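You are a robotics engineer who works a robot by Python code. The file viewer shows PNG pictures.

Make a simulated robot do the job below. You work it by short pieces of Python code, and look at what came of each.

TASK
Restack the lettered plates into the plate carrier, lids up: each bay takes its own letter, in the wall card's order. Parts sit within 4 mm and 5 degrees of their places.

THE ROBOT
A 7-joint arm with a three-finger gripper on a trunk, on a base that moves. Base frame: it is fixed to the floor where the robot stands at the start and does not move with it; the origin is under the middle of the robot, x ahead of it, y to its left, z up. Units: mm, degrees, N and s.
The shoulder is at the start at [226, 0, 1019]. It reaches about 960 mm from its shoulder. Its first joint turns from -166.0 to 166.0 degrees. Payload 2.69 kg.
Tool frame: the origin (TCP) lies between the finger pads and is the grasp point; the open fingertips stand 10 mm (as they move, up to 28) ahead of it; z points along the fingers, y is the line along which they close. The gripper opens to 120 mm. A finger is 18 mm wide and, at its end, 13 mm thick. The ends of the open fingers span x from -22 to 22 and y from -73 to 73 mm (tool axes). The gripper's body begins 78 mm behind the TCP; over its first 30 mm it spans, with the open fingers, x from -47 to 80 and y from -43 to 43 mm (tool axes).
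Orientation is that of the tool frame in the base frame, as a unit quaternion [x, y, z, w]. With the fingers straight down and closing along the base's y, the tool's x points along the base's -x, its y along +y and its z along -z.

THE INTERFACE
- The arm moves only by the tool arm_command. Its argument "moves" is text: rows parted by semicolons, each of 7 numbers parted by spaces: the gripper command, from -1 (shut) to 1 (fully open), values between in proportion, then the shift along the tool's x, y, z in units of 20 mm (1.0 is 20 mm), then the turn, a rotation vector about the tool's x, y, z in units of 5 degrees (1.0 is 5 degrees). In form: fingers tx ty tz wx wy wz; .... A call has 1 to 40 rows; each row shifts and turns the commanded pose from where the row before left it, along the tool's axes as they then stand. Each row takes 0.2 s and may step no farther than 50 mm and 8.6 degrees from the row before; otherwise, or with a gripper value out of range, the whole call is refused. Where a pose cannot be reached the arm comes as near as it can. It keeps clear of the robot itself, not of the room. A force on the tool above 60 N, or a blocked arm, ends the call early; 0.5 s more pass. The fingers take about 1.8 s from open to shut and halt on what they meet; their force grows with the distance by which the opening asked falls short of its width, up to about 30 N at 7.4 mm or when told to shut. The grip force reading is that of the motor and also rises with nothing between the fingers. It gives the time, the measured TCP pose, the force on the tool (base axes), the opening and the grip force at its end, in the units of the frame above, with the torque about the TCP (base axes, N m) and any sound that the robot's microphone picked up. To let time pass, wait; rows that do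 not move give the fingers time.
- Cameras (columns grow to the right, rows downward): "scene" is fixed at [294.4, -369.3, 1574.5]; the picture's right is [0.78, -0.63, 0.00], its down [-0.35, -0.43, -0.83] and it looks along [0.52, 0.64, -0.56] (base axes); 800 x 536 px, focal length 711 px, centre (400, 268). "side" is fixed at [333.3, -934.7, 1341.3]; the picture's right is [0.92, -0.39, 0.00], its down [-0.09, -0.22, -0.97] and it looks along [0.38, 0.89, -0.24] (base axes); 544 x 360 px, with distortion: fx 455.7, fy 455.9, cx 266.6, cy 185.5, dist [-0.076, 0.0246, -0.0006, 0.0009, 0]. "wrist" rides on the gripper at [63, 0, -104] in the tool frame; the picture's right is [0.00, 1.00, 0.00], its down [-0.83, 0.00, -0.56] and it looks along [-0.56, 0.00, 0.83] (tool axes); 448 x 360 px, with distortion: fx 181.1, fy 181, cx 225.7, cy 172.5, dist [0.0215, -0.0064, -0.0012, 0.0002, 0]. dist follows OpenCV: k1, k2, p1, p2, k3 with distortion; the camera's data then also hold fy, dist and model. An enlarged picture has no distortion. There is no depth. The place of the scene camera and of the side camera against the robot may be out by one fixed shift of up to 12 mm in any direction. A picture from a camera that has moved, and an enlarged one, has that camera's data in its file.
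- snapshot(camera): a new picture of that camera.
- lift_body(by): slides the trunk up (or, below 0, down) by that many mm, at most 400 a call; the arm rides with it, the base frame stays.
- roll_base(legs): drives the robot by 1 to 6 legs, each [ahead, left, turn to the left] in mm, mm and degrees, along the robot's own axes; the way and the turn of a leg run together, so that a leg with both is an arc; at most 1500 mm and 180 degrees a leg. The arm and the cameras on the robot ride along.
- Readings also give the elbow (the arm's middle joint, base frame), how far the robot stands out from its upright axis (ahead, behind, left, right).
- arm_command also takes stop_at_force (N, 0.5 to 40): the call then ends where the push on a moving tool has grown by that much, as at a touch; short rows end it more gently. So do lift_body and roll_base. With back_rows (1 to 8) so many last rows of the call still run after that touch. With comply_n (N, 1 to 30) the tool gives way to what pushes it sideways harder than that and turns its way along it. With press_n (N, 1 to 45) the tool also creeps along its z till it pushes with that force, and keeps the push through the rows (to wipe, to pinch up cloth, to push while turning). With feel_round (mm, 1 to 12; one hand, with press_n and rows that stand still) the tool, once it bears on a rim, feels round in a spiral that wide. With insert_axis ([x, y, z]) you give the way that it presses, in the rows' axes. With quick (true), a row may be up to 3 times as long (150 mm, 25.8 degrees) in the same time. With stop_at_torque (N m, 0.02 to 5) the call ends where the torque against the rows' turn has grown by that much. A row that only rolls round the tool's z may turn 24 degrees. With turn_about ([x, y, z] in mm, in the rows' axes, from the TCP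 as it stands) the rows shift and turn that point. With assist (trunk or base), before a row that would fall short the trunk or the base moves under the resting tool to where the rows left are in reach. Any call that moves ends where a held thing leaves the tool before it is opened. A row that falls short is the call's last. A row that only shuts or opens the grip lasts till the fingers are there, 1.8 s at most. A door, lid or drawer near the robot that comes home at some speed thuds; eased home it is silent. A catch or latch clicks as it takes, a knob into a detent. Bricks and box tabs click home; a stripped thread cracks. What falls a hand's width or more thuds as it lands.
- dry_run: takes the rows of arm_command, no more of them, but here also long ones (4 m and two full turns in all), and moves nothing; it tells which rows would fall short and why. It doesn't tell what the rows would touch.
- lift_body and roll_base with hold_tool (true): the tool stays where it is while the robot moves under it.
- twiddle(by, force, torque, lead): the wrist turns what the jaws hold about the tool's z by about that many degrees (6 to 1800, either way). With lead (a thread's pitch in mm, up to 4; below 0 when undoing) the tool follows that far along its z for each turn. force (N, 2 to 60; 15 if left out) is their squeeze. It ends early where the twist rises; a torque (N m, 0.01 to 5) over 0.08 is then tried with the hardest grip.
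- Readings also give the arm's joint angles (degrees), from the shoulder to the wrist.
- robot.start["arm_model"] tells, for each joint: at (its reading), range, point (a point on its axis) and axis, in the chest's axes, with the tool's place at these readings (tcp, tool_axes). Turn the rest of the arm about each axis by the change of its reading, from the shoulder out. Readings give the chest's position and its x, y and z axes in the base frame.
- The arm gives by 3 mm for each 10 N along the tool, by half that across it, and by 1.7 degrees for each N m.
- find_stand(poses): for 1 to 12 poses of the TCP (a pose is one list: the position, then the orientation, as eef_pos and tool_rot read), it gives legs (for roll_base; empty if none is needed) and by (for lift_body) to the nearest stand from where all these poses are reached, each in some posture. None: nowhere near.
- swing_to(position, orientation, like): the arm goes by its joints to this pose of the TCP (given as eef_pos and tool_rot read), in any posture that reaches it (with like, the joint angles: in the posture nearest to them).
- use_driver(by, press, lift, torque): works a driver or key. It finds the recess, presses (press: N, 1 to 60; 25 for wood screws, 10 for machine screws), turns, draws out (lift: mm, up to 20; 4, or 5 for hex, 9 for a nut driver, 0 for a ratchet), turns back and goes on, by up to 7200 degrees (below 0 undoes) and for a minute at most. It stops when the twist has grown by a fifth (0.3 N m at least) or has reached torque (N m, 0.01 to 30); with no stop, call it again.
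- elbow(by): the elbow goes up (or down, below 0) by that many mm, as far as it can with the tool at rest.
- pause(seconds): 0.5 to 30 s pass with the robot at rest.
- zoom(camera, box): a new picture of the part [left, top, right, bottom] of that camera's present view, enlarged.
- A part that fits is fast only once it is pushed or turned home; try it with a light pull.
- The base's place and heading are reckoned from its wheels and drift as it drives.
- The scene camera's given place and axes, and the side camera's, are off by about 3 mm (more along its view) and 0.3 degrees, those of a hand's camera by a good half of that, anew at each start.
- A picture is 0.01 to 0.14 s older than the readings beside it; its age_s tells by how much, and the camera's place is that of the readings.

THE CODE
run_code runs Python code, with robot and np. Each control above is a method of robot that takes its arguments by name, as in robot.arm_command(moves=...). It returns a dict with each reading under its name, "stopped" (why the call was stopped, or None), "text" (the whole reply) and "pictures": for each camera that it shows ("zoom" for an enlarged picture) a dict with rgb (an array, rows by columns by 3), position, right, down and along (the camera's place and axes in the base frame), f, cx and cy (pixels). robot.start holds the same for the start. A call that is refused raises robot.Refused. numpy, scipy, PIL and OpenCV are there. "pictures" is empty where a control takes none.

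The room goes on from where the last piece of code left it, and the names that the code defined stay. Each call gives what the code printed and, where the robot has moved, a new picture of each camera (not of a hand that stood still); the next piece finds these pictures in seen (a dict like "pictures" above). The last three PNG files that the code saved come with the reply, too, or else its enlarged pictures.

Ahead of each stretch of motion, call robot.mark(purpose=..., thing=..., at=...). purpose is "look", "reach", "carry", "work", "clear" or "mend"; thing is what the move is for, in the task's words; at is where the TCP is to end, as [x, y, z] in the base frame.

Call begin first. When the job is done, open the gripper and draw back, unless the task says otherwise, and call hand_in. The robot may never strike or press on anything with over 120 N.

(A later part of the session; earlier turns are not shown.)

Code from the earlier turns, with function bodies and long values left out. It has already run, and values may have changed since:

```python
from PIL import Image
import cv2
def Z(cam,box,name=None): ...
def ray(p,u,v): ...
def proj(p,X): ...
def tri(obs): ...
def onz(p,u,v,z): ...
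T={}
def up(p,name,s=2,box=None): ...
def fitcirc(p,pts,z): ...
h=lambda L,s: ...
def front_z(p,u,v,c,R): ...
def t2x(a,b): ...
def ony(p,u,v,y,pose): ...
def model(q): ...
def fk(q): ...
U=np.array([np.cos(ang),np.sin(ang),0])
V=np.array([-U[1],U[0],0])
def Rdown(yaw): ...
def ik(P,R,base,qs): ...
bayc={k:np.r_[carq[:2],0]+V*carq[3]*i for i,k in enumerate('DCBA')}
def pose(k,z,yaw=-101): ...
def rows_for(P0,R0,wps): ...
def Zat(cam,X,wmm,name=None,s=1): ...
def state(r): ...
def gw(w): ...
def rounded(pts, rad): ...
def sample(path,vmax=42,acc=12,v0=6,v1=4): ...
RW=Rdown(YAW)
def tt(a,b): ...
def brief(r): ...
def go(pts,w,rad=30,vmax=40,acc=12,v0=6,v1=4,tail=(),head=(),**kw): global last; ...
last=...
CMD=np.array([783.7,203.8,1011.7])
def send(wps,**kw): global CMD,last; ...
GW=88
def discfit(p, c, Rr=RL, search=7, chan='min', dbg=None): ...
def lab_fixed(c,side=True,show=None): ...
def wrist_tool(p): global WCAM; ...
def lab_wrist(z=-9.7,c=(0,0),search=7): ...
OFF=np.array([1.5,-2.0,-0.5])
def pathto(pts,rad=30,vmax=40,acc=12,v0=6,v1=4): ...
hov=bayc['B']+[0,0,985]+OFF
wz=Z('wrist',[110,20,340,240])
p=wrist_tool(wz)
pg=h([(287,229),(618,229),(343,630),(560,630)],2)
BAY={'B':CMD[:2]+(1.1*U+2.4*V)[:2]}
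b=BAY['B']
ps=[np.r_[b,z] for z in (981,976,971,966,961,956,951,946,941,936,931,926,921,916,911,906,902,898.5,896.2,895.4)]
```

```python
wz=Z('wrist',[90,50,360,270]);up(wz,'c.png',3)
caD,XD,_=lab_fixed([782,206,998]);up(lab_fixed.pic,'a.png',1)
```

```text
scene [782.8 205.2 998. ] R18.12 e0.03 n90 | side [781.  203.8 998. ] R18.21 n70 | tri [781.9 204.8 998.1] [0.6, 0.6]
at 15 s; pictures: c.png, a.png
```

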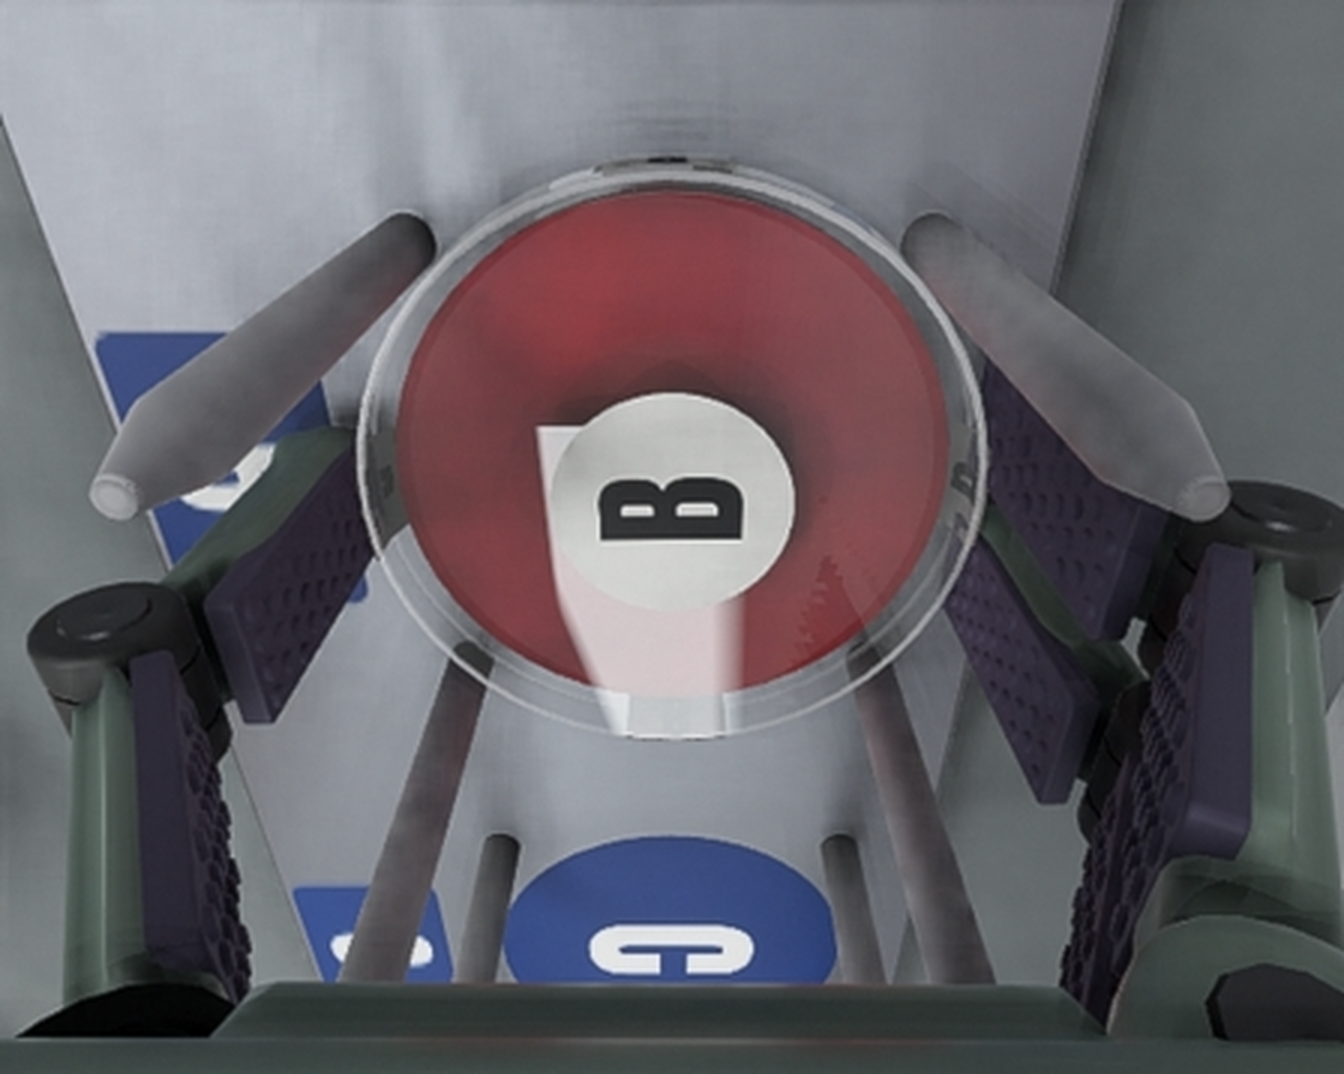

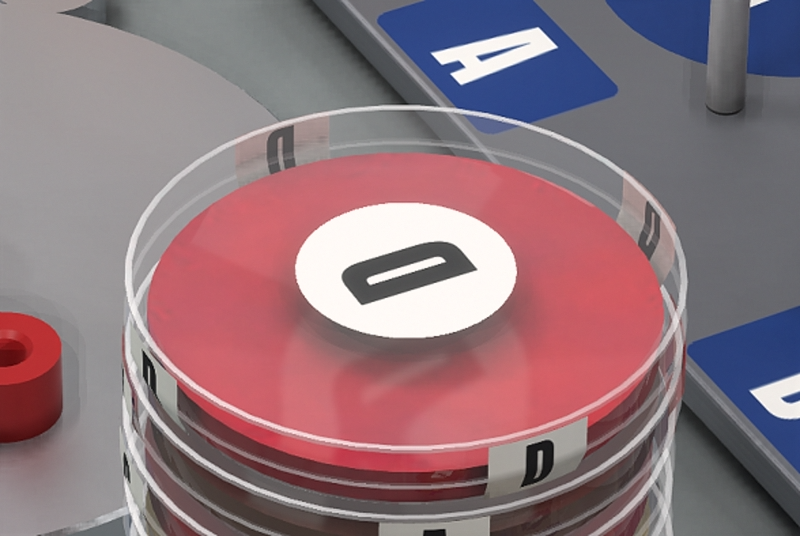

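```python
p=wrist_tool(wz)
for z in(50,52,54): print(z,np.array([onz(p,u,v,z) for u,v in h([(114,498),(1205,498)],3)]).round(1).tolist())
print(np.array([onz(p,u,v,-26.2) for u,v in h([(407,212),(930,212),(475,643),(866,646),(671,836)],3)]).round(1).tolist())
```

```text
50 [[-38.6, 35.0, 50.0], [36.5, 35.4, 50.0]]
52 [[-37.2, 36.1, 52.0], [35.2, 36.5, 52.0]]
54 [[-35.8, 37.1, 54.0], [33.8, 37.5, 54.0]]
[[-37.0, 39.4, -26.2], [34.7, 39.7, -26.2], [-36.6, -34.2, -26.2], [35.1, -34.5, -26.2], [-0.6, -85.8, -26.2]]
at 15 s; pictures: none, as the robot has not moved
```

```python
BAY['B']=BAY['B']+(-.2*U-.6*V)[:2]
PITCH=14.2;ZT=870.2;PEG=961.4;OW=104
NS={'S1':9,'S2':10};NB={'A':0,'B':1,'C':0,'D':0}
SC={'S1':np.array([782.8,205.2]),'S2':np.array([722.7,54.4])}      # top labels in the scene camera
SOFF={'S1':np.array([0.7,-2.3]),'S2':np.array([0.7,-2.3])};SZ={'S1':-0.5,'S2':-0.5}
BZ={k:895.9 for k in 'ABCD'}   # commanded z for the lowest plate
stop_z=lambda s:ZT+PITCH*NS[s]
def clearance(ps,held,skip_start,skip_end):
    # least vertical room of plate and fingers over stacks and pegs along the (smoothed) path
    Pp=np.array([CMD]*2+list(ps)+[ps[-1]]*2);t=np.arange(0,len(Pp)-1,.1)
    Q=np.array([np.interp(t,np.arange(len(Pp)),Pp[:,j]) for j in range(3)]).T
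    Q=np.array([np.convolve(Q[:,j],np.ones(15)/15,'valid') for j in range(3)]).T
    obs=[(SC[s],46,stop_z(s),s) for s in NS if NS[s]>0]+[(T[k][:2],4,PEG,k) for k in T]
    w=46 if held else OW/2
    body=[(w+6.5)*-U[:2]+a*V[:2] for a in(-3,3)]+[(w+6.5)*U[:2]+a*V[:2] for a in(-16,-5,5,16)]
    worst=(99,None)
    for q in Q:
        if skip_start and np.linalg.norm(q[:2]-CMD[:2])<1.5: continue
        if skip_end and np.linalg.norm(q[:2]-ps[-1][:2])<1.5: continue
        for c,r_,zt,nm in obs:
            hit=None
            if held and np.linalg.norm(q[:2]-c)<46+r_+4: hit=q[2]-14-zt
            elif min(np.linalg.norm(q[:2]+b-c) for b in body)<r_+6.5+3: hit=q[2]-(10 if held else 6)-zt
            if hit is not None and hit<worst[0]: worst=(round(hit,1),nm)
    return worst
def arc(end,zs,ze,zc,last_slow=3):
    # up to zs, over at zc, straight down from ze
    pts=[];rad=[]
    if zc-CMD[2]>1: pts.append([*CMD[:2],zc]);rad.append((zc-max(zs,CMD[2]),75))
    pts+= [[*end[:2],zc],end];rad.append((75,zc-ze))
    pts=[CMD]+[np.array(p,float) for p in pts]
    out=[pts[0]]
    for i in range(1,len(pts)-1):
        a,b,c=pts[i-1:i+2];la,lc=np.linalg.norm(a-b),np.linalg.norm(c-b);ri=rad[i-1]
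        p0=b+(a-b)/la*min(ri[0],la*(1 if i==1 else .5));p1=b+(c-b)/lc*min(ri[1],lc*(1 if i==len(pts)-2 else .5))
        out+=[(1-t)**2*p0+2*t*(1-t)*b+t*t*p1 for t in np.linspace(0,1,25)]
    out.append(pts[-1]);out=np.array(out)
    s=np.r_[0,np.cumsum(np.linalg.norm(np.diff(out,axis=0),axis=1))];L=s[-1];ss=np.linspace(0,L,600)
    Q=np.array([np.interp(ss,s,out[:,j]) for j in range(3)]).T
    v=np.full(len(ss),44.)
    v[(np.linalg.norm(Q[:,:2]-end[:2],axis=1)<4)&(Q[:,2]>ze-22)]=11   # slow where it enters
    v[(np.linalg.norm(Q[:,:2]-end[:2],axis=1)<4)&(Q[:,2]<=ze-22)]=18
    v[(np.linalg.norm(Q[:,:2]-CMD[:2],axis=1)<3)]=16
    v[0]=7;v[-1]=last_slow;ds=ss[1]
    for i in range(1,len(v)): v[i]=min(v[i],np.sqrt(v[i-1]**2+2*11*ds))
    for i in range(len(v)-2,-1,-1): v[i]=min(v[i],np.sqrt(v[i+1]**2+2*9*ds))
    t=np.r_[0,np.cumsum(ds/((v[1:]+v[:-1])/2))];n=int(np.ceil(t[-1]));sk=np.interp(np.linspace(0,t[-1],n+1)[1:],t,ss)
    return list(np.array([np.interp(sk,ss,Q[:,j]) for j in range(3)]).T)
def safe_arc(end,zs,ze,held,need=7):
    zc=max(zs,ze)+16
    for _ in range(12):
        ps=arc(end,zs,ze,zc);cl=clearance(ps,held,True,True)
        if cl[0]>=need: break
        zc+=6
    else: raise RuntimeError(('no room',cl))
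    print('   path rows',len(ps),'top %.0f'%zc,'room',cl);return ps
fl=lambda p:[round(float(x),1) for x in p]
def release(name,ztop):
    robot.mark(purpose='clear',thing=name,at=fl([*CMD[:2],ztop]))
    ps=pathto([[*CMD[:2],ztop]],vmax=30,acc=10,v0=5,v1=8)
    send([(OW,CMD)]+[(OW,p) for p in ps]);assert last['stopped'] is None
def look_stack(s,side=False):
    ca,X,n=lab_fixed([*SC[s],stop_z(s)],side=side);return ca[:2],n
def pick(s,name):
    c,n=look_stack(s);assert n>35 and np.linalg.norm(c-SC[s])<4;SC[s]=c
    end=np.r_[c+SOFF[s],stop_z(s)+SZ[s]]
    ps=safe_arc(end,CMD[2],end[2]+20,False)
    robot.mark(purpose='reach',thing=name,at=fl(end))
    send([(OW,p) for p in ps]+[(OW,end),(GW,end)]);assert last['stopped'] is None
    NS[s]-=1
    return lab_wrist(-12)
def hover(k,name,xy):
    end=np.r_[xy,984.]
    ps=safe_arc(end,CMD[2]+10,986,True)
    robot.mark(purpose='carry',thing=name,at=fl([*xy,BZ[k]+PITCH*NB[k]]))
    send([(GW,p) for p in ps]);assert last['stopped'] is None
    ca,X,_=lab_fixed([*bayc[k][:2],984.7]);lw=lab_wrist(-12);d=bayc[k][:2]-X[:2];print('   bay-label (u,v)',d@U[:2],d@V[:2])
    return X,lw
release('red B plate',980)
pick('S1','red D plate')
print(last['gripper_width'],last['finger_force'])
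g1=Zat('scene',CMD+[0,0,0],180,'a.png',1);g2=Zat('side',CMD+[0,0,0],200,'b.png',2)
```

```text
t 16.6 P [984.9, 228.0, 979.1] rot [0.22, -0.27, -0.07] F [-0.1, -0.2, -0.5] T [0.01, 0.03, 0.01] w 104.5 ff 0.0 el [701.6, 433.7, 1137.0] stop None
   read-cmd [-0.9  1.1 -0.9]
   scene [782.8 205.2 998. ] R18.12 e0.04 n90
   path rows 12 top 1034 room (np.float64(15.1), 'S1')
t 20.1 P [785.0, 203.0, 996.4] rot [0.32, -0.03, -0.07] F [0.0, -0.4, 0.8] T [0.02, 0.01, 0.01] w 91.6 ff 9.6 el [591.7, 499.5, 1155.4] stop None
   read-cmd [ 1.5  0.1 -1.1]
   wrist (u,v) [ -0.4  -0.1 -12. ] R18.09 e0.03 n89
91.6 9.6
at 20 s; pictures: scene, wrist, side, a.png, b.png
```

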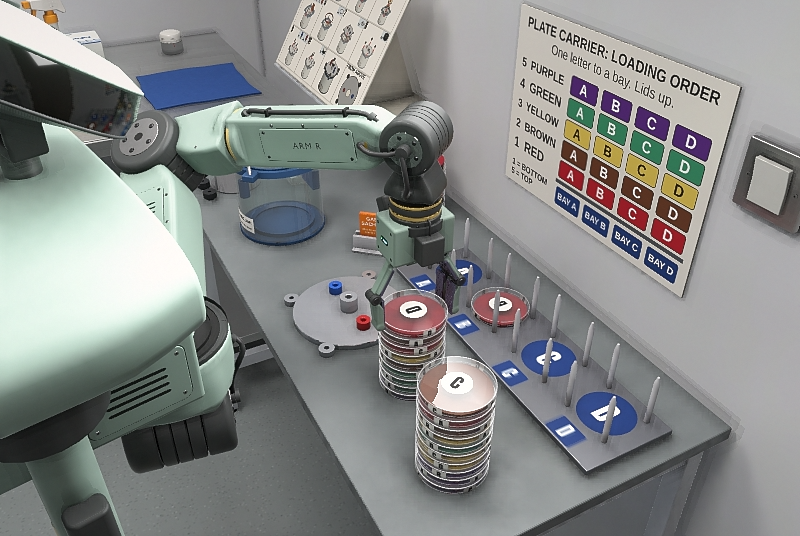

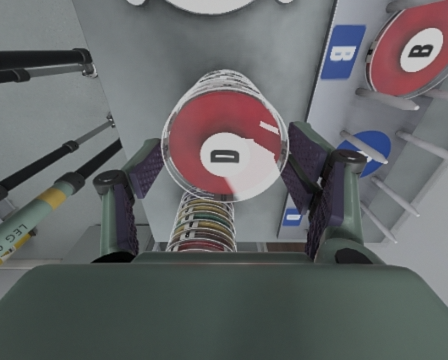

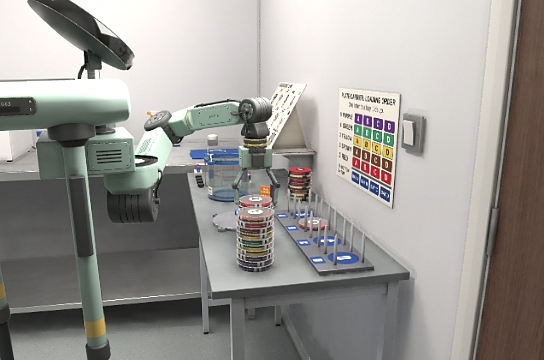

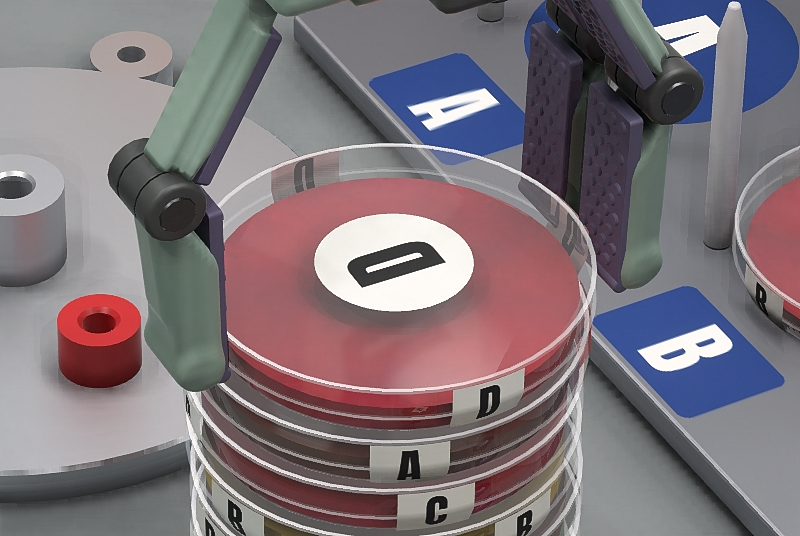

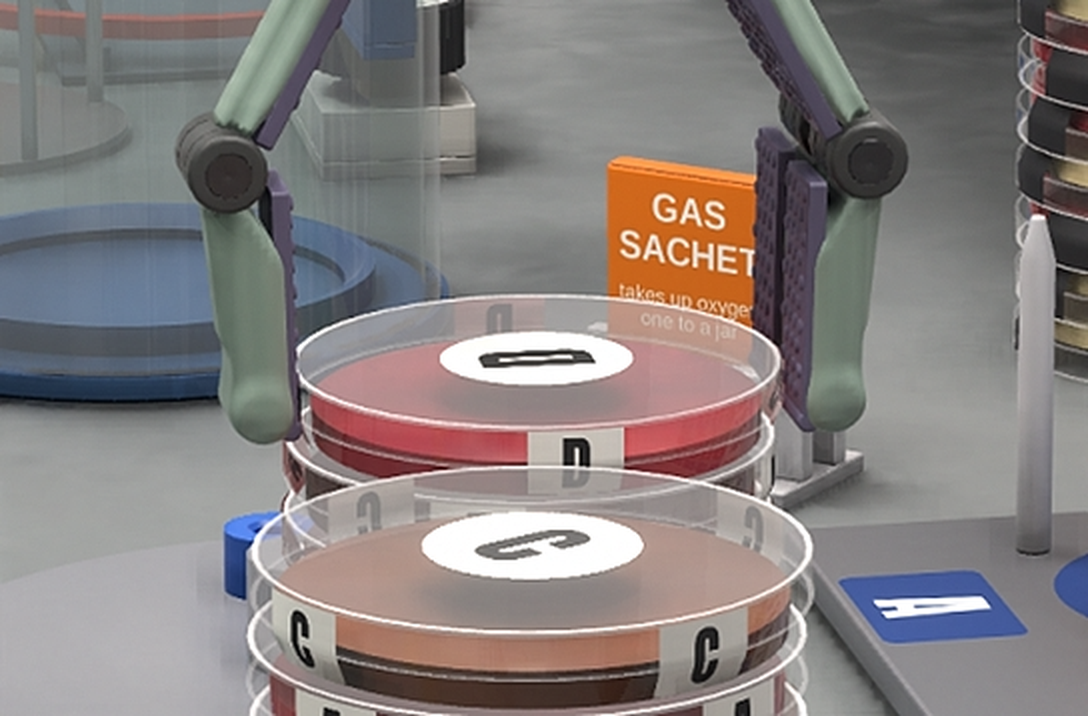

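```python
lab_fixed([782.8,205.2,998])
W0=np.array([-0.5,1.0])
xy=bayc['D'][:2]+(BAY['B']-bayc['B'][:2])-((np.array([-0.4,-0.1])-W0)@np.array([U,V]))[:2]
X,lw=hover('D','red D plate',xy)
wz=Z('wrist',[110,20,340,240]);up(wz,'c.png',3);up(lab_fixed.pic,'a.png',1)
```

```text
scene [783.9 205.  998. ] R18.09 e0.04 n90 | side [782.  203.8 998. ] R18.15 n69 | tri [782.8 204.4 998.2] [0.7, 0.7]
   path rows 12 top 1024 room (np.float64(8.8), 'S1')
t 23.0 P [940.1, -15.1, 983.7] rot [0.31, -0.19, -0.07] F [0.0, 0.4, -0.6] T [0.03, 0.03, -0.02] w 91.6 ff 9.5 el [769.6, 300.9, 1157.1] stop None
   read-cmd [ 1.6  0.6 -0.3]
   scene [936.6 -16.2 984.7] R18.04 e0.04 n90 | side [935.3 -16.9 984.7] R17.97 n83 | tri [935.9 -16.4 984.7] [0.3, 0.3]
   wrist (u,v) [ -0.5  -0.1 -12. ] R18.10 e0.01 n61
   bay-label (u,v) -0.26708646035803196 -0.04102217390399238
at 23 s; pictures: scene, wrist, side, c.png, a.png
```

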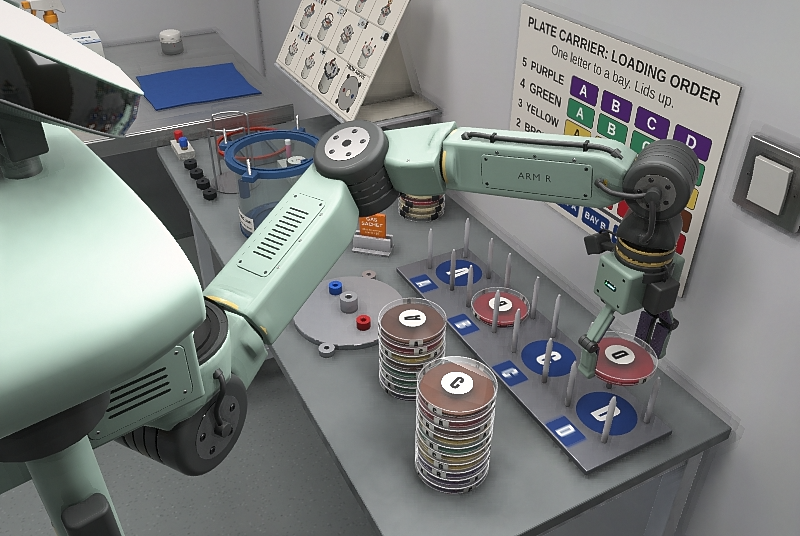

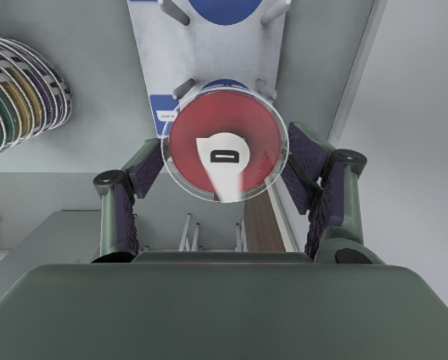

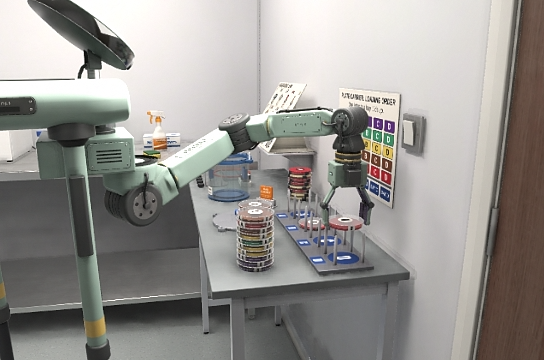

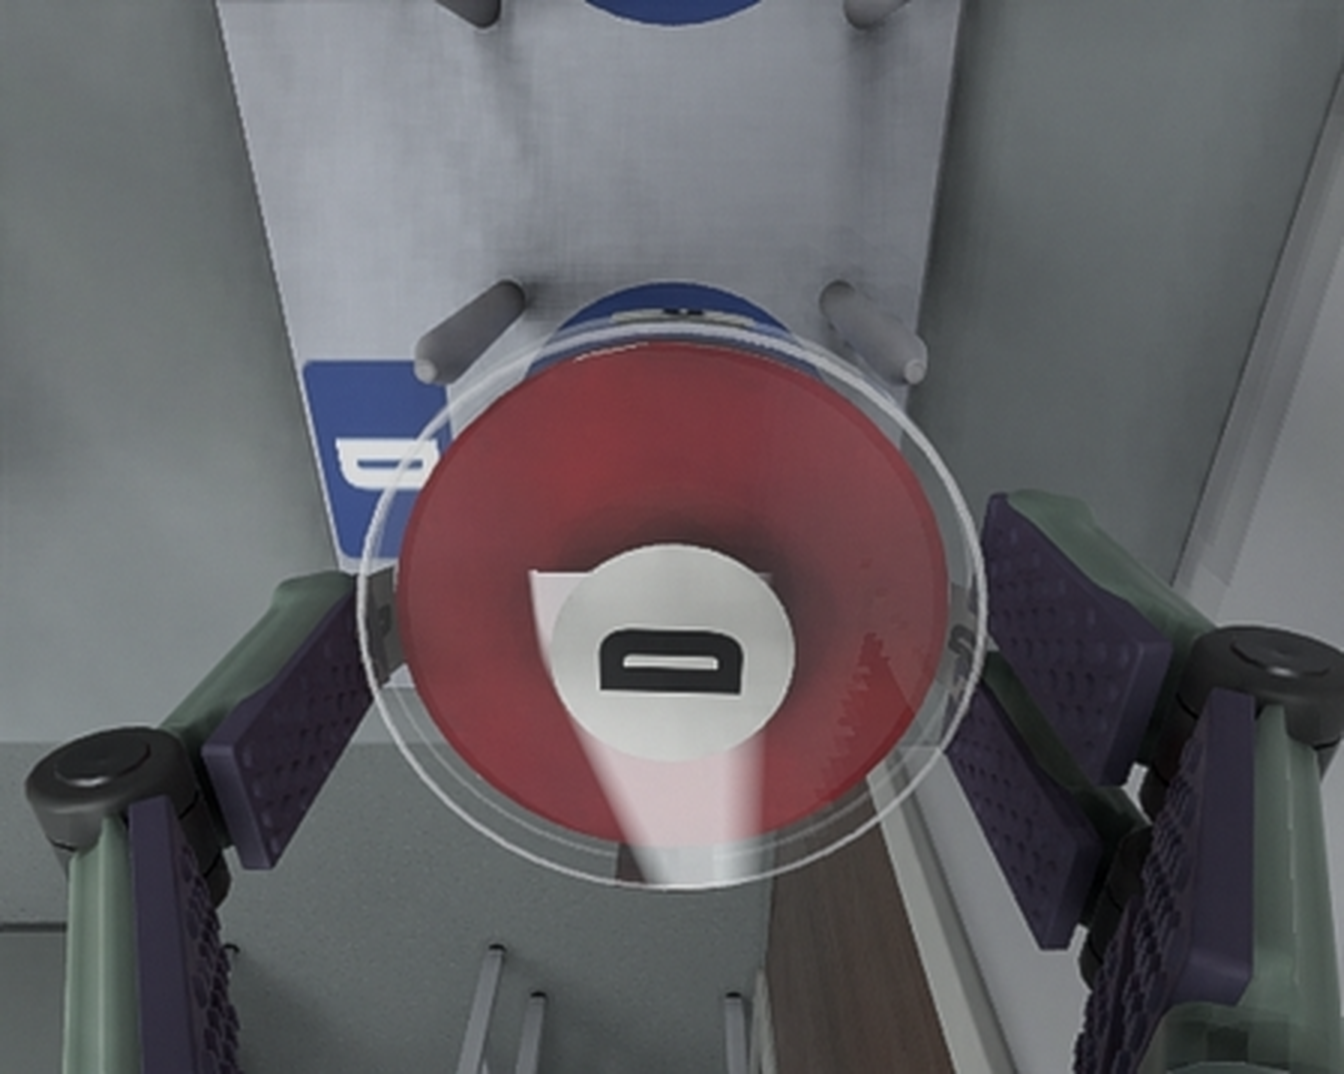

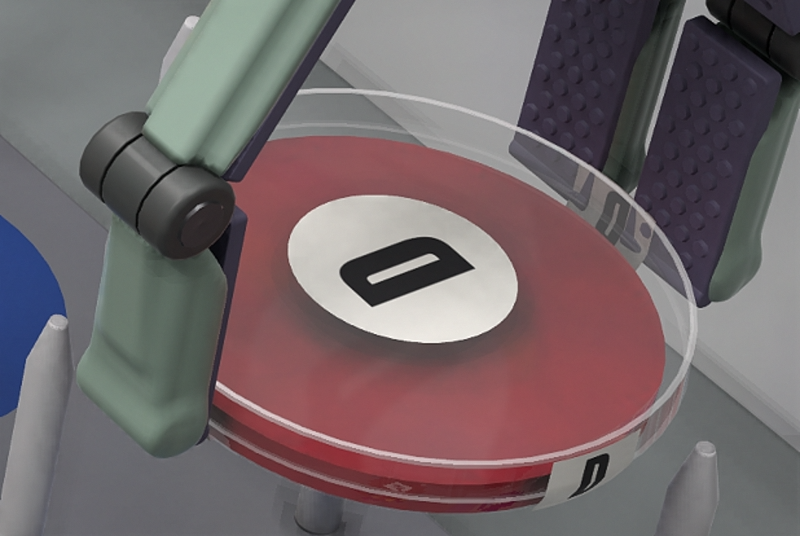

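```python
p=wrist_tool(wz);Q=np.array([onz(p,u,v,-35.7) for u,v in h([(427,370),(914,370)],3)]);print(Q.round(1).tolist(),Q.mean(0)-[0,36.3,0]-lw[0])
BZ={k:896.2 for k in 'ABCD'}
def lower(k,xy):
    z=BZ[k]+PITCH*NB[k];end=np.r_[xy,z]
    ps=pathto([[*xy,CMD[2]-7],end],rad=3,vmax=14,acc=7,v0=5,v1=2)
    send([(GW,p) for p in ps]);assert last['stopped'] is None
    NB[k]+=1;return seated(k)
def seated(k):
    ca,X,n=lab_fixed([*bayc[k][:2],883.2+PITCH*NB[k]]);lw=lab_wrist(-12);d=X[:2]-bayc[k][:2];print('   label-bay (u,v) %.1f %.1f'%(d@U[:2],d@V[:2]));return X,lw
xy=CMD[:2]-0.3*U[:2]-.2*V[:2]
lower('D',xy)
wz=Z('wrist',[90,50,360,270]);up(wz,'c.png',2);up(lab_fixed.pic,'a.png',1)
```

```text
[[-36.9, 35.8, -35.7], [35.0, 36.1, -35.7]] [ -0.5  -0.3 -23.7]
t 25.0 P [939.6, -14.4, 896.0] rot [0.31, -0.19, -0.07] F [0.7, 0.0, 0.7] T [0.04, -0.01, -0.03] w 91.6 ff 9.3 el [779.5, 309.0, 1124.5] stop None
   read-cmd [ 1.4  1.5 -0.2]
   scene [936.2 -15.2 897.4] R18.02 e0.03 n80 | side [934.9 -16.4 897.4] R17.94 n75 | tri [936.  -15.1 897. ] [0.3, 0.3]
   wrist (u,v) [ -0.5  -0.1 -12. ] R18.09 e0.01 n69
   label-bay (u,v) 0.1 1.4
at 25 s; pictures: scene, wrist, side, c.png, a.png
```

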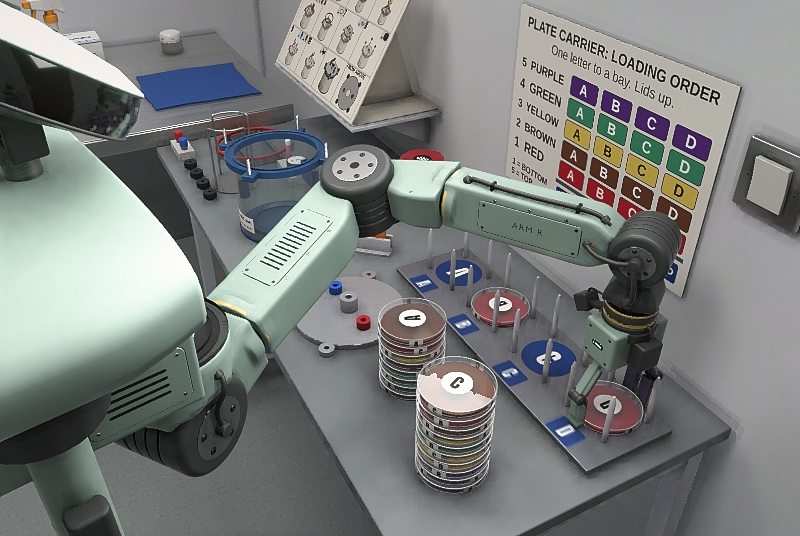

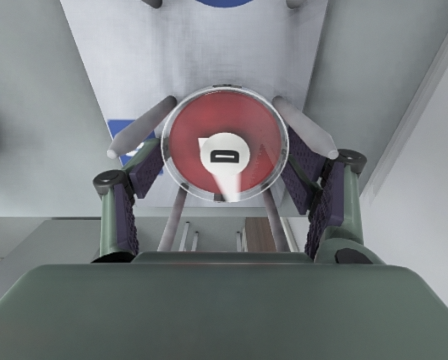

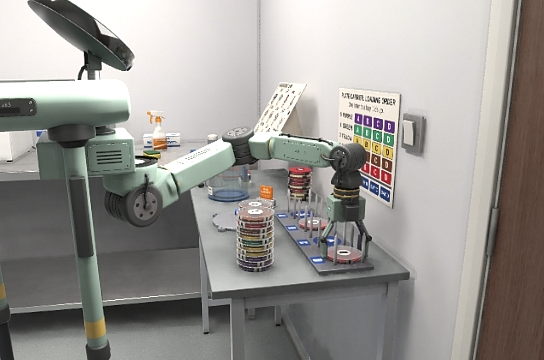

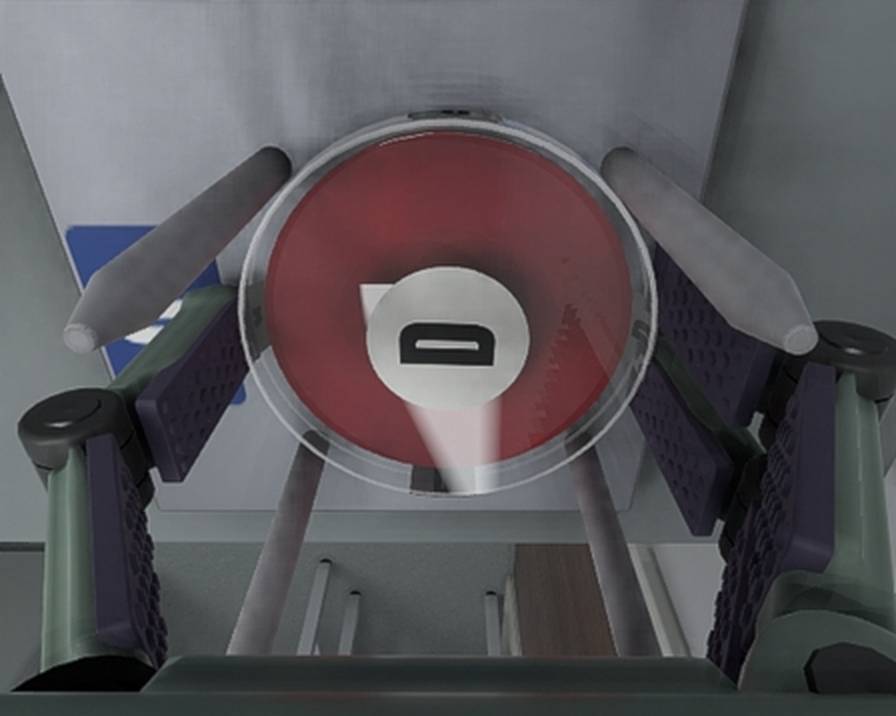

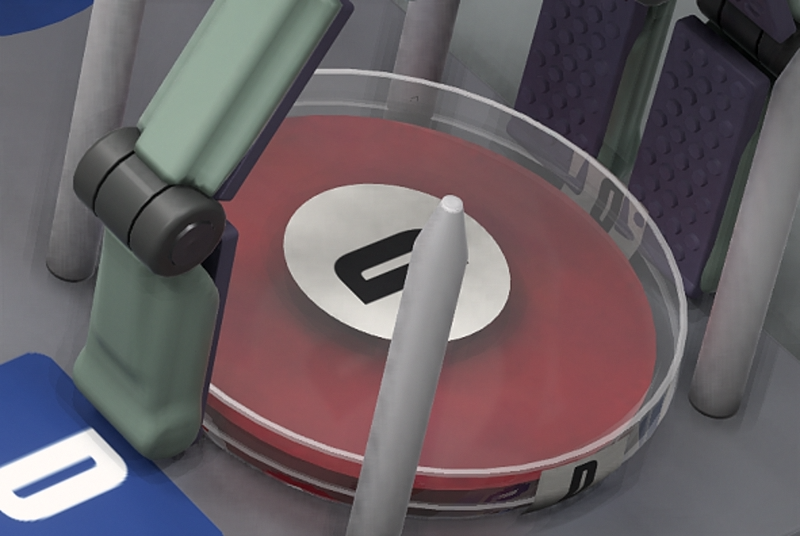

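```python
p=wrist_tool(wz);Q=np.array([onz(p,u,v,51.7) for u,v in h([(80,338),(797,339)],2)]);print(Q.round(1).tolist(),Q.mean(0)-[0,36.3,0]-[-.5,-.1,0])
inh=lambda w:((np.array(w[:2])-W0)@np.array([U,V]))[:2]     # plate's offset in the hand, base xy
BAY['D']=CMD[:2]+inh([-.5,-.1])
SOFF['S1']=SOFF['S1']+(-1.0*U-1.0*V)[:2];SOFF['S2']=SOFF['S1'].copy()
def pick(s,name):
    c,n=look_stack(s);assert n>35 and np.linalg.norm(c-SC[s])<4;SC[s]=c
    end=np.r_[c+SOFF[s],stop_z(s)+SZ[s]]
    ps=safe_arc(end,CMD[2],end[2]+20,False)
    robot.mark(purpose='reach',thing=name,at=fl(end))
    send([(OW,p) for p in ps]+[(OW,end),(GW,end)]);assert last['stopped'] is None
    ca,X,n2=lab_fixed([*c,stop_z(s)],side=False);NS[s]-=1
    lw=lab_wrist(-12);dep=(lw[1]-18.09)/18.09*116.8   # >0: label nearer the camera, grip deeper
    print('   shoved (u,v) %.1f %.1f  deeper by %.1f'%((ca[:2]-c)@U[:2],(ca[:2]-c)@V[:2],dep))
    pick.hand=ca[:2]-inh(lw[0]);print('   SOFF seen',CMD[:2]-pick.hand,'used',SOFF[s])
    return lw
release('red D plate',980)
lw=pick('S2','brown C plate')
g1=Zat('scene',CMD+[0,0,0],180,'a.png',1);g2=Zat('side',CMD+[0,0,0],200,'b.png',2)
```

```text
[[-37.2, 35.2, 51.7], [35.0, 35.5, 51.7]] [-0.6 -0.8 51.7]
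t 27.1 P [940.4, -15.6, 981.0] rot [0.31, -0.19, -0.07] F [-0.5, 1.2, -0.4] T [0.04, 0.0, -0.01] w 104.6 ff 0.0 el [771.0, 297.3, 1159.5] stop None
   read-cmd [2.2 0.3 1. ]
   scene [ 722.3   54.1 1012.2] R18.07 e0.04 n90
   path rows 13 top 1048 room (np.float64(16.8), 'S2')
t 30.8 P [722.9, 51.0, 1011.4] rot [0.22, -0.27, -0.07] F [-0.4, -0.7, -0.2] T [-0.02, -0.01, -0.03] w 91.4 ff 9.2 el [700.8, 407.0, 1175.4] stop None
   read-cmd [ 1.1 -0.  -0.3]
   scene [ 720.1   54.6 1012.2] R18.04 e0.04 n90
   wrist (u,v) [ -0.5   3.  -12. ] R18.03 e0.03 n89
   shoved (u,v) -2.2 0.0  deeper by -0.4
   SOFF seen [ 2.1 -1.6] used [-0.5 -3.1]
at 31 s; pictures: scene, wrist, side, a.png, b.png
```

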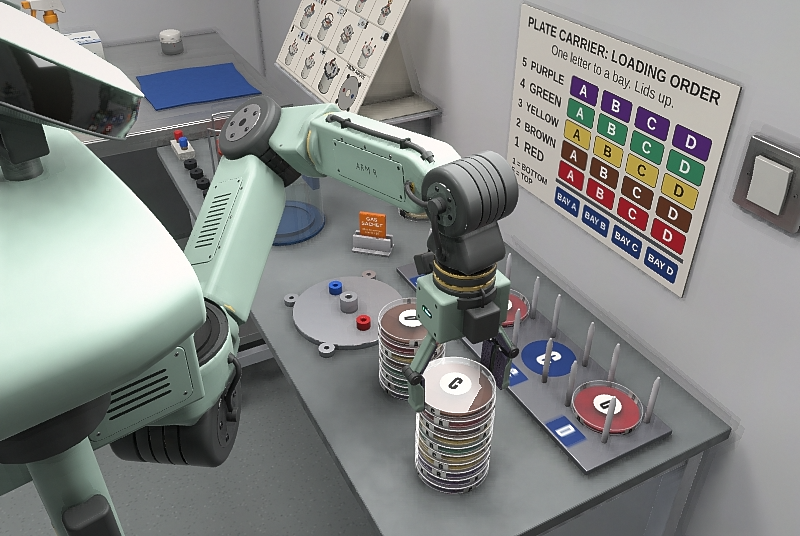

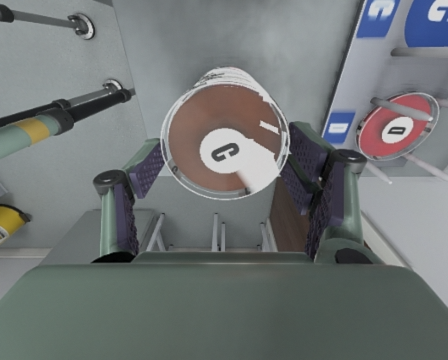

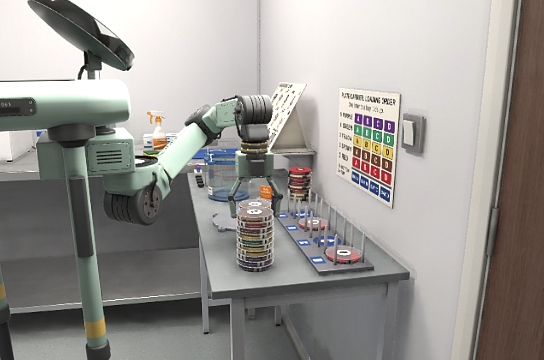

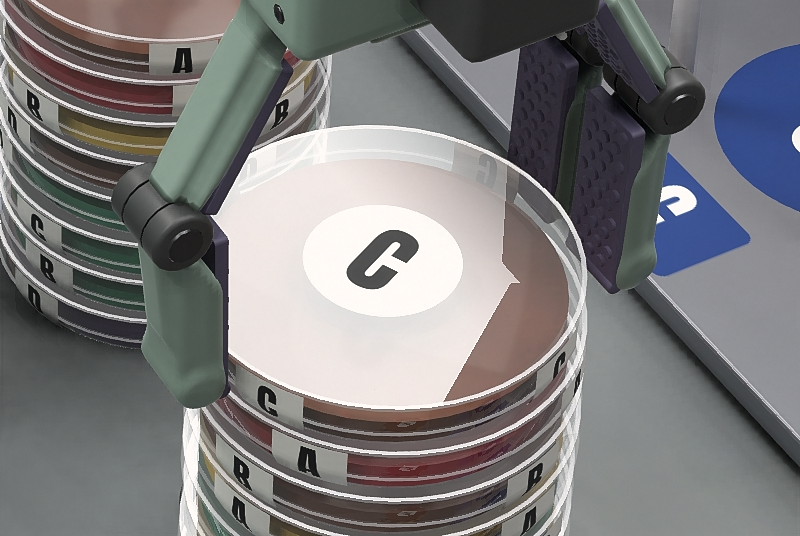

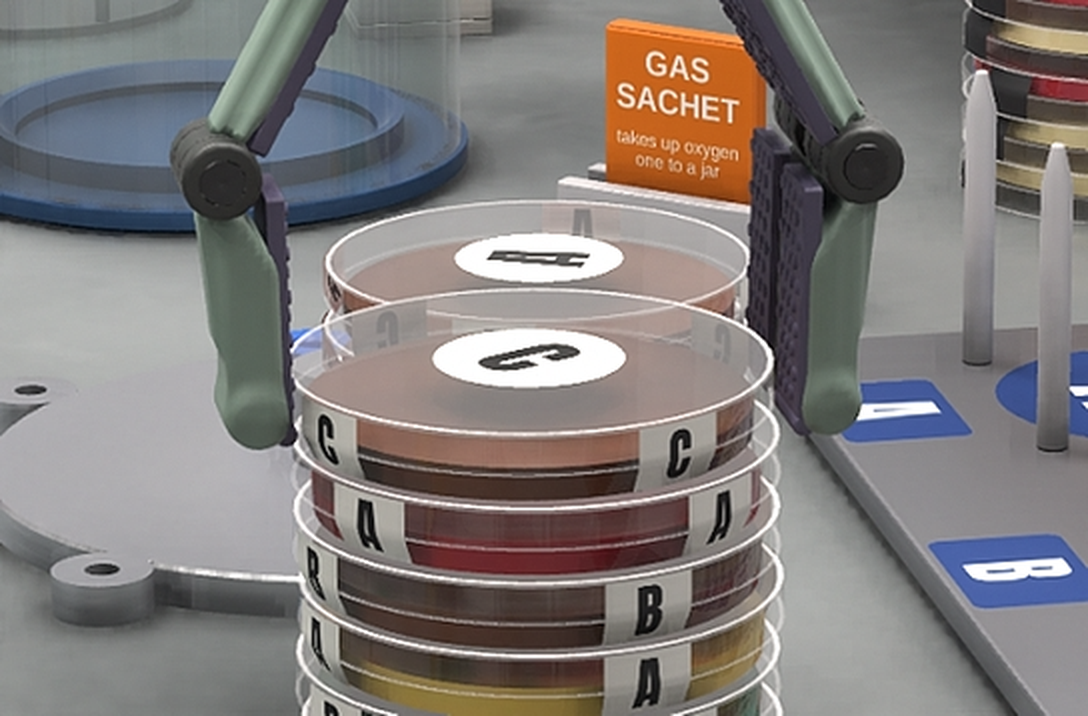

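```python
SHEAR=(0.4*U+0.8*V)/88
sh=lambda p:np.array(p,float)+SHEAR*(p[2]-984)
SOFF['S2']=CMD[:2]-pick.hand-SHEAR[:2]*(CMD[2]-984);SOFF['S1']=SOFF['S1']-SHEAR[:2]*13
CMD=CMD-SHEAR*(CMD[2]-984)
BAY['D']=BAY['D']+(-.2*U-.1*V)[:2];BAY['B']=BAY['B']+(.3*U+.1*V)[:2]
def send(wps,**kw):
    global last,CMD
    mv=rows_for(sh(CMD),RW,[(gw(w),sh(p),RW) for w,p in wps])
    last=robot.arm_command(moves=mv,**kw);CMD=np.array(wps[-1][1],float)
    brief(last);print('   read-cmd',np.array(last['eef_pos'])-sh(CMD));return last
def pegs_wrist(k):
    # the two near peg tips, seen from the hand: bay centre in the tool's level frame
    z=-12+PEG-(883.2+PITCH*NB[k]);p=wrist_tool(Z('wrist',[90,50,360,270]));pegs_wrist.pic=p;out=[]
    im=p['rgb'].copy()
    for su in(-1,1):
        uv=proj(p,[W0[0]+su*36.2,lab_last[1]+36.3,z])[0];cv2.circle(im,(int(round(uv[0])),int(round(uv[1]))),1,(255,0,0),-1)
    return im
def place(k,name,lw):
    global lab_last
    dep=np.clip((lw[1]-18.09)/18.09*116.8,-1,1)*0.5
    end=np.r_[BAY[k]-inh(lw[0]),BZ[k]+PITCH*NB[k]-dep]
    ps=safe_arc(end,CMD[2]+10,986,True);ps=ps+[end]*0
    robot.mark(purpose='carry',thing=name,at=fl(end))
    send([(GW,p) for p in ps]);assert last['stopped'] is None
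    NB[k]+=1;X,l2=seated(k);lab_last=l2[0];return X,l2
X,l2=place('D','brown C plate',lw)
Image.fromarray(pegs_wrist('D')).resize((896,720),Image.LANCZOS).save('c.png');up(lab_fixed.pic,'a.png',1)
```

```text
path rows 17 top 1038 room (np.float64(8.8), 'S2')
t 34.7 P [938.6, -19.1, 910.6] rot [0.22, -0.27, 0.01] F [-0.3, -0.7, 0.2] T [-0.03, 0.05, 0.04] w 91.4 ff 8.6 el [787.2, 306.6, 1115.8] stop None
   read-cmd [1.7 0.4 0. ]
   scene [934.7 -17.3 911.6] R18.03 e0.03 n83 | side [933.5 -18.5 911.6] R17.97 n72 | tri [934.6 -17.2 911.2] [0.3, 0.3]
   wrist (u,v) [ -0.5   3.  -12. ] R18.04 e0.02 n70
   label-bay (u,v) -0.9 -1.0
at 35 s; pictures: scene, wrist, side, c.png, a.png
```

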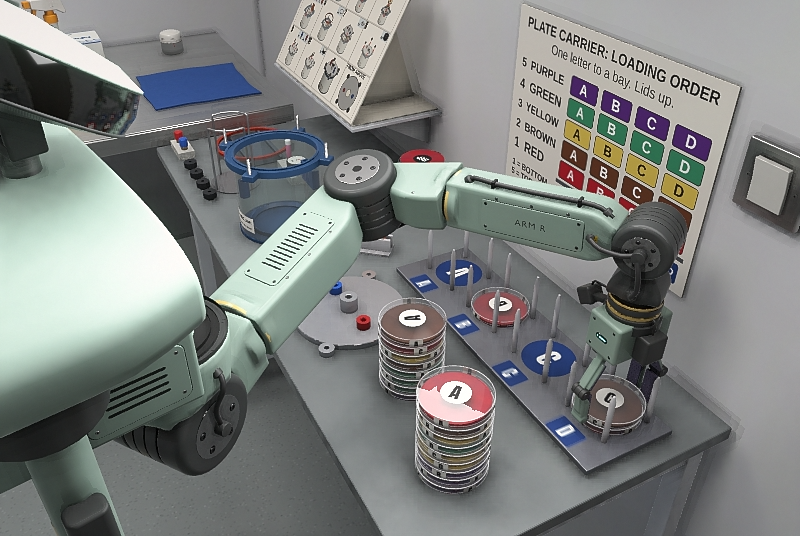

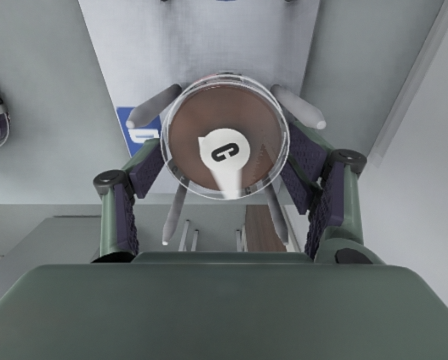

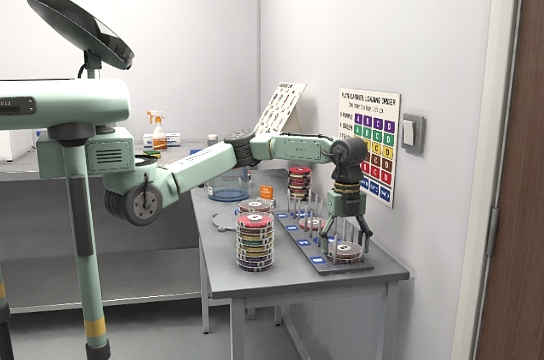

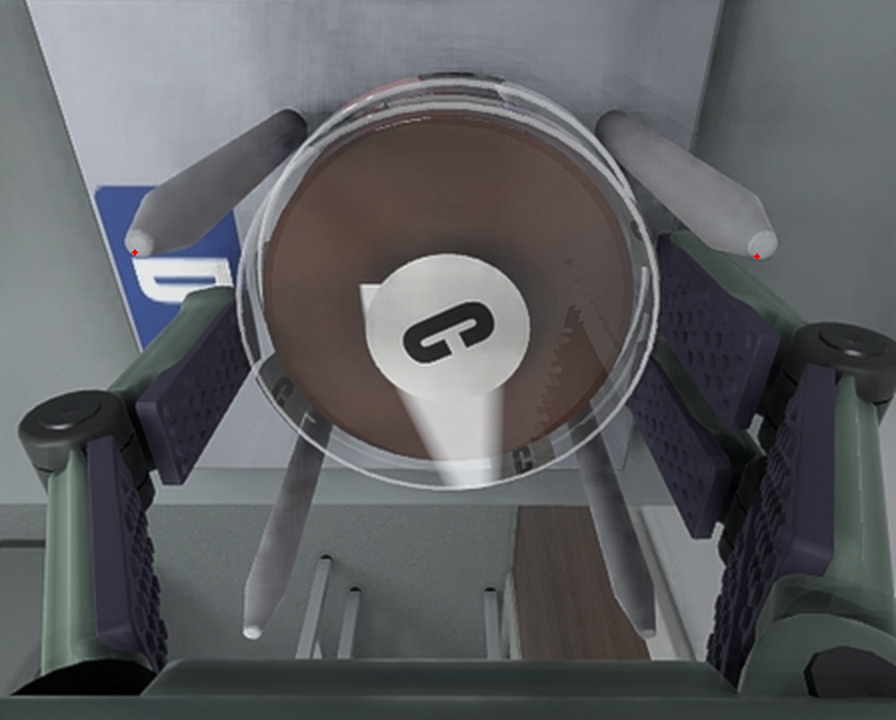

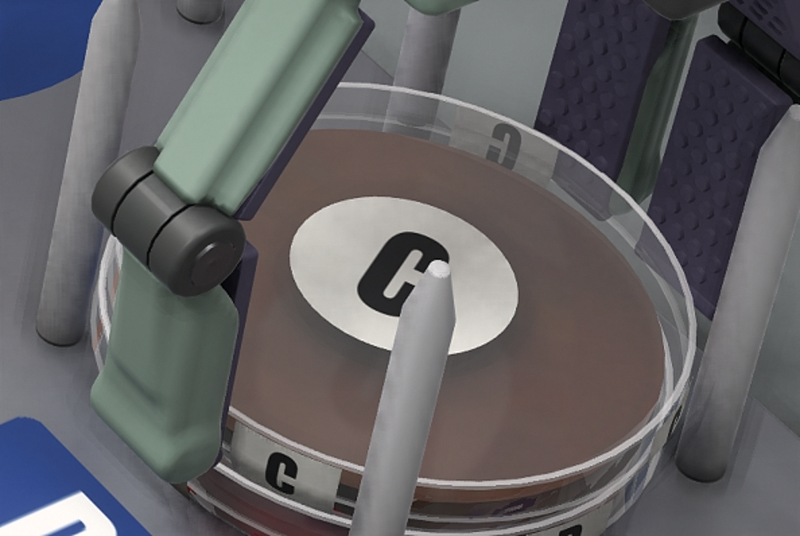

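```python
BAY['D']=BAY['D']+(.4*U+.7*V)[:2]
PARK=CMD.copy();PARKL=X.copy();PARKW=l2[0].copy()
release('brown C plate',980)
lw=pick('S2','red A plate')
assert 90.5<last['gripper_width']<92.5 and abs(lw[1]-18.09)<.25 and lw[2]>35
SOFF['S2']=.5*SOFF['S2']+.5*(CMD[:2]-pick.hand)
xy=bayc['A'][:2]+(BAY['B']-bayc['B'][:2])-inh(lw[0])
X,lw=hover('A','red A plate',xy)
wz=Z('wrist',[110,20,340,240]);up(wz,'c.png',3);up(lab_fixed.pic,'a.png',1)
```

```text
t 36.7 P [941.5, -16.9, 981.1] rot [0.22, -0.27, -0.07] F [0.4, -0.5, -0.3] T [-0.01, 0.0, 0.0] w 103.6 ff 0.2 el [777.3, 297.4, 1146.1] stop None
   read-cmd [4.2 2.1 1.1]
   scene [721.3  54.1 998. ] R18.07 e0.03 n90
   path rows 12 top 1034 room (np.float64(14.1), 'S2')
t 39.9 P [724.6, 53.6, 997.1] rot [0.15, -0.18, 0.01] F [-0.3, 0.0, 0.8] T [-0.02, 0.0, 0.03] w 91.3 ff 9.6 el [703.0, 408.3, 1173.7] stop None
   read-cmd [ 1.2  1.2 -0.4]
   scene [721.8  54.1 998. ] R18.04 e0.04 n90
   wrist (u,v) [ -0.6  -0.4 -12. ] R18.23 e0.02 n89
   shoved (u,v) 0.5 0.0  deeper by 0.9
   SOFF seen [ 1.1 -3.1] used [ 2.  -1.8]
   path rows 15 top 1024 room (np.float64(9.1), 'S2')
t 43.4 P [1009.5, 351.1, 985.0] rot [0.31, -0.19, 0.01] F [0.4, 0.0, -0.2] T [0.01, -0.05, 0.0] w 91.3 ff 8.8 el [681.4, 460.1, 1118.1] stop None
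   read-cmd [-0.3  1.7  1. ]
   scene [1012.3  354.1  984.7] R18.17 e0.07 n90 | side [1009.6  357.   984.7] R18.10 n61 | tri [1006.8  349.7  987.5] [1.3, 1.3]
   wrist (u,v) [ -0.6  -0.4 -12. ] R18.23 e0.02 n65
   bay-label (u,v) -0.17149713689396437 -1.4236921621518008
at 43 s; pictures: scene, wrist, side, c.png, a.png
```

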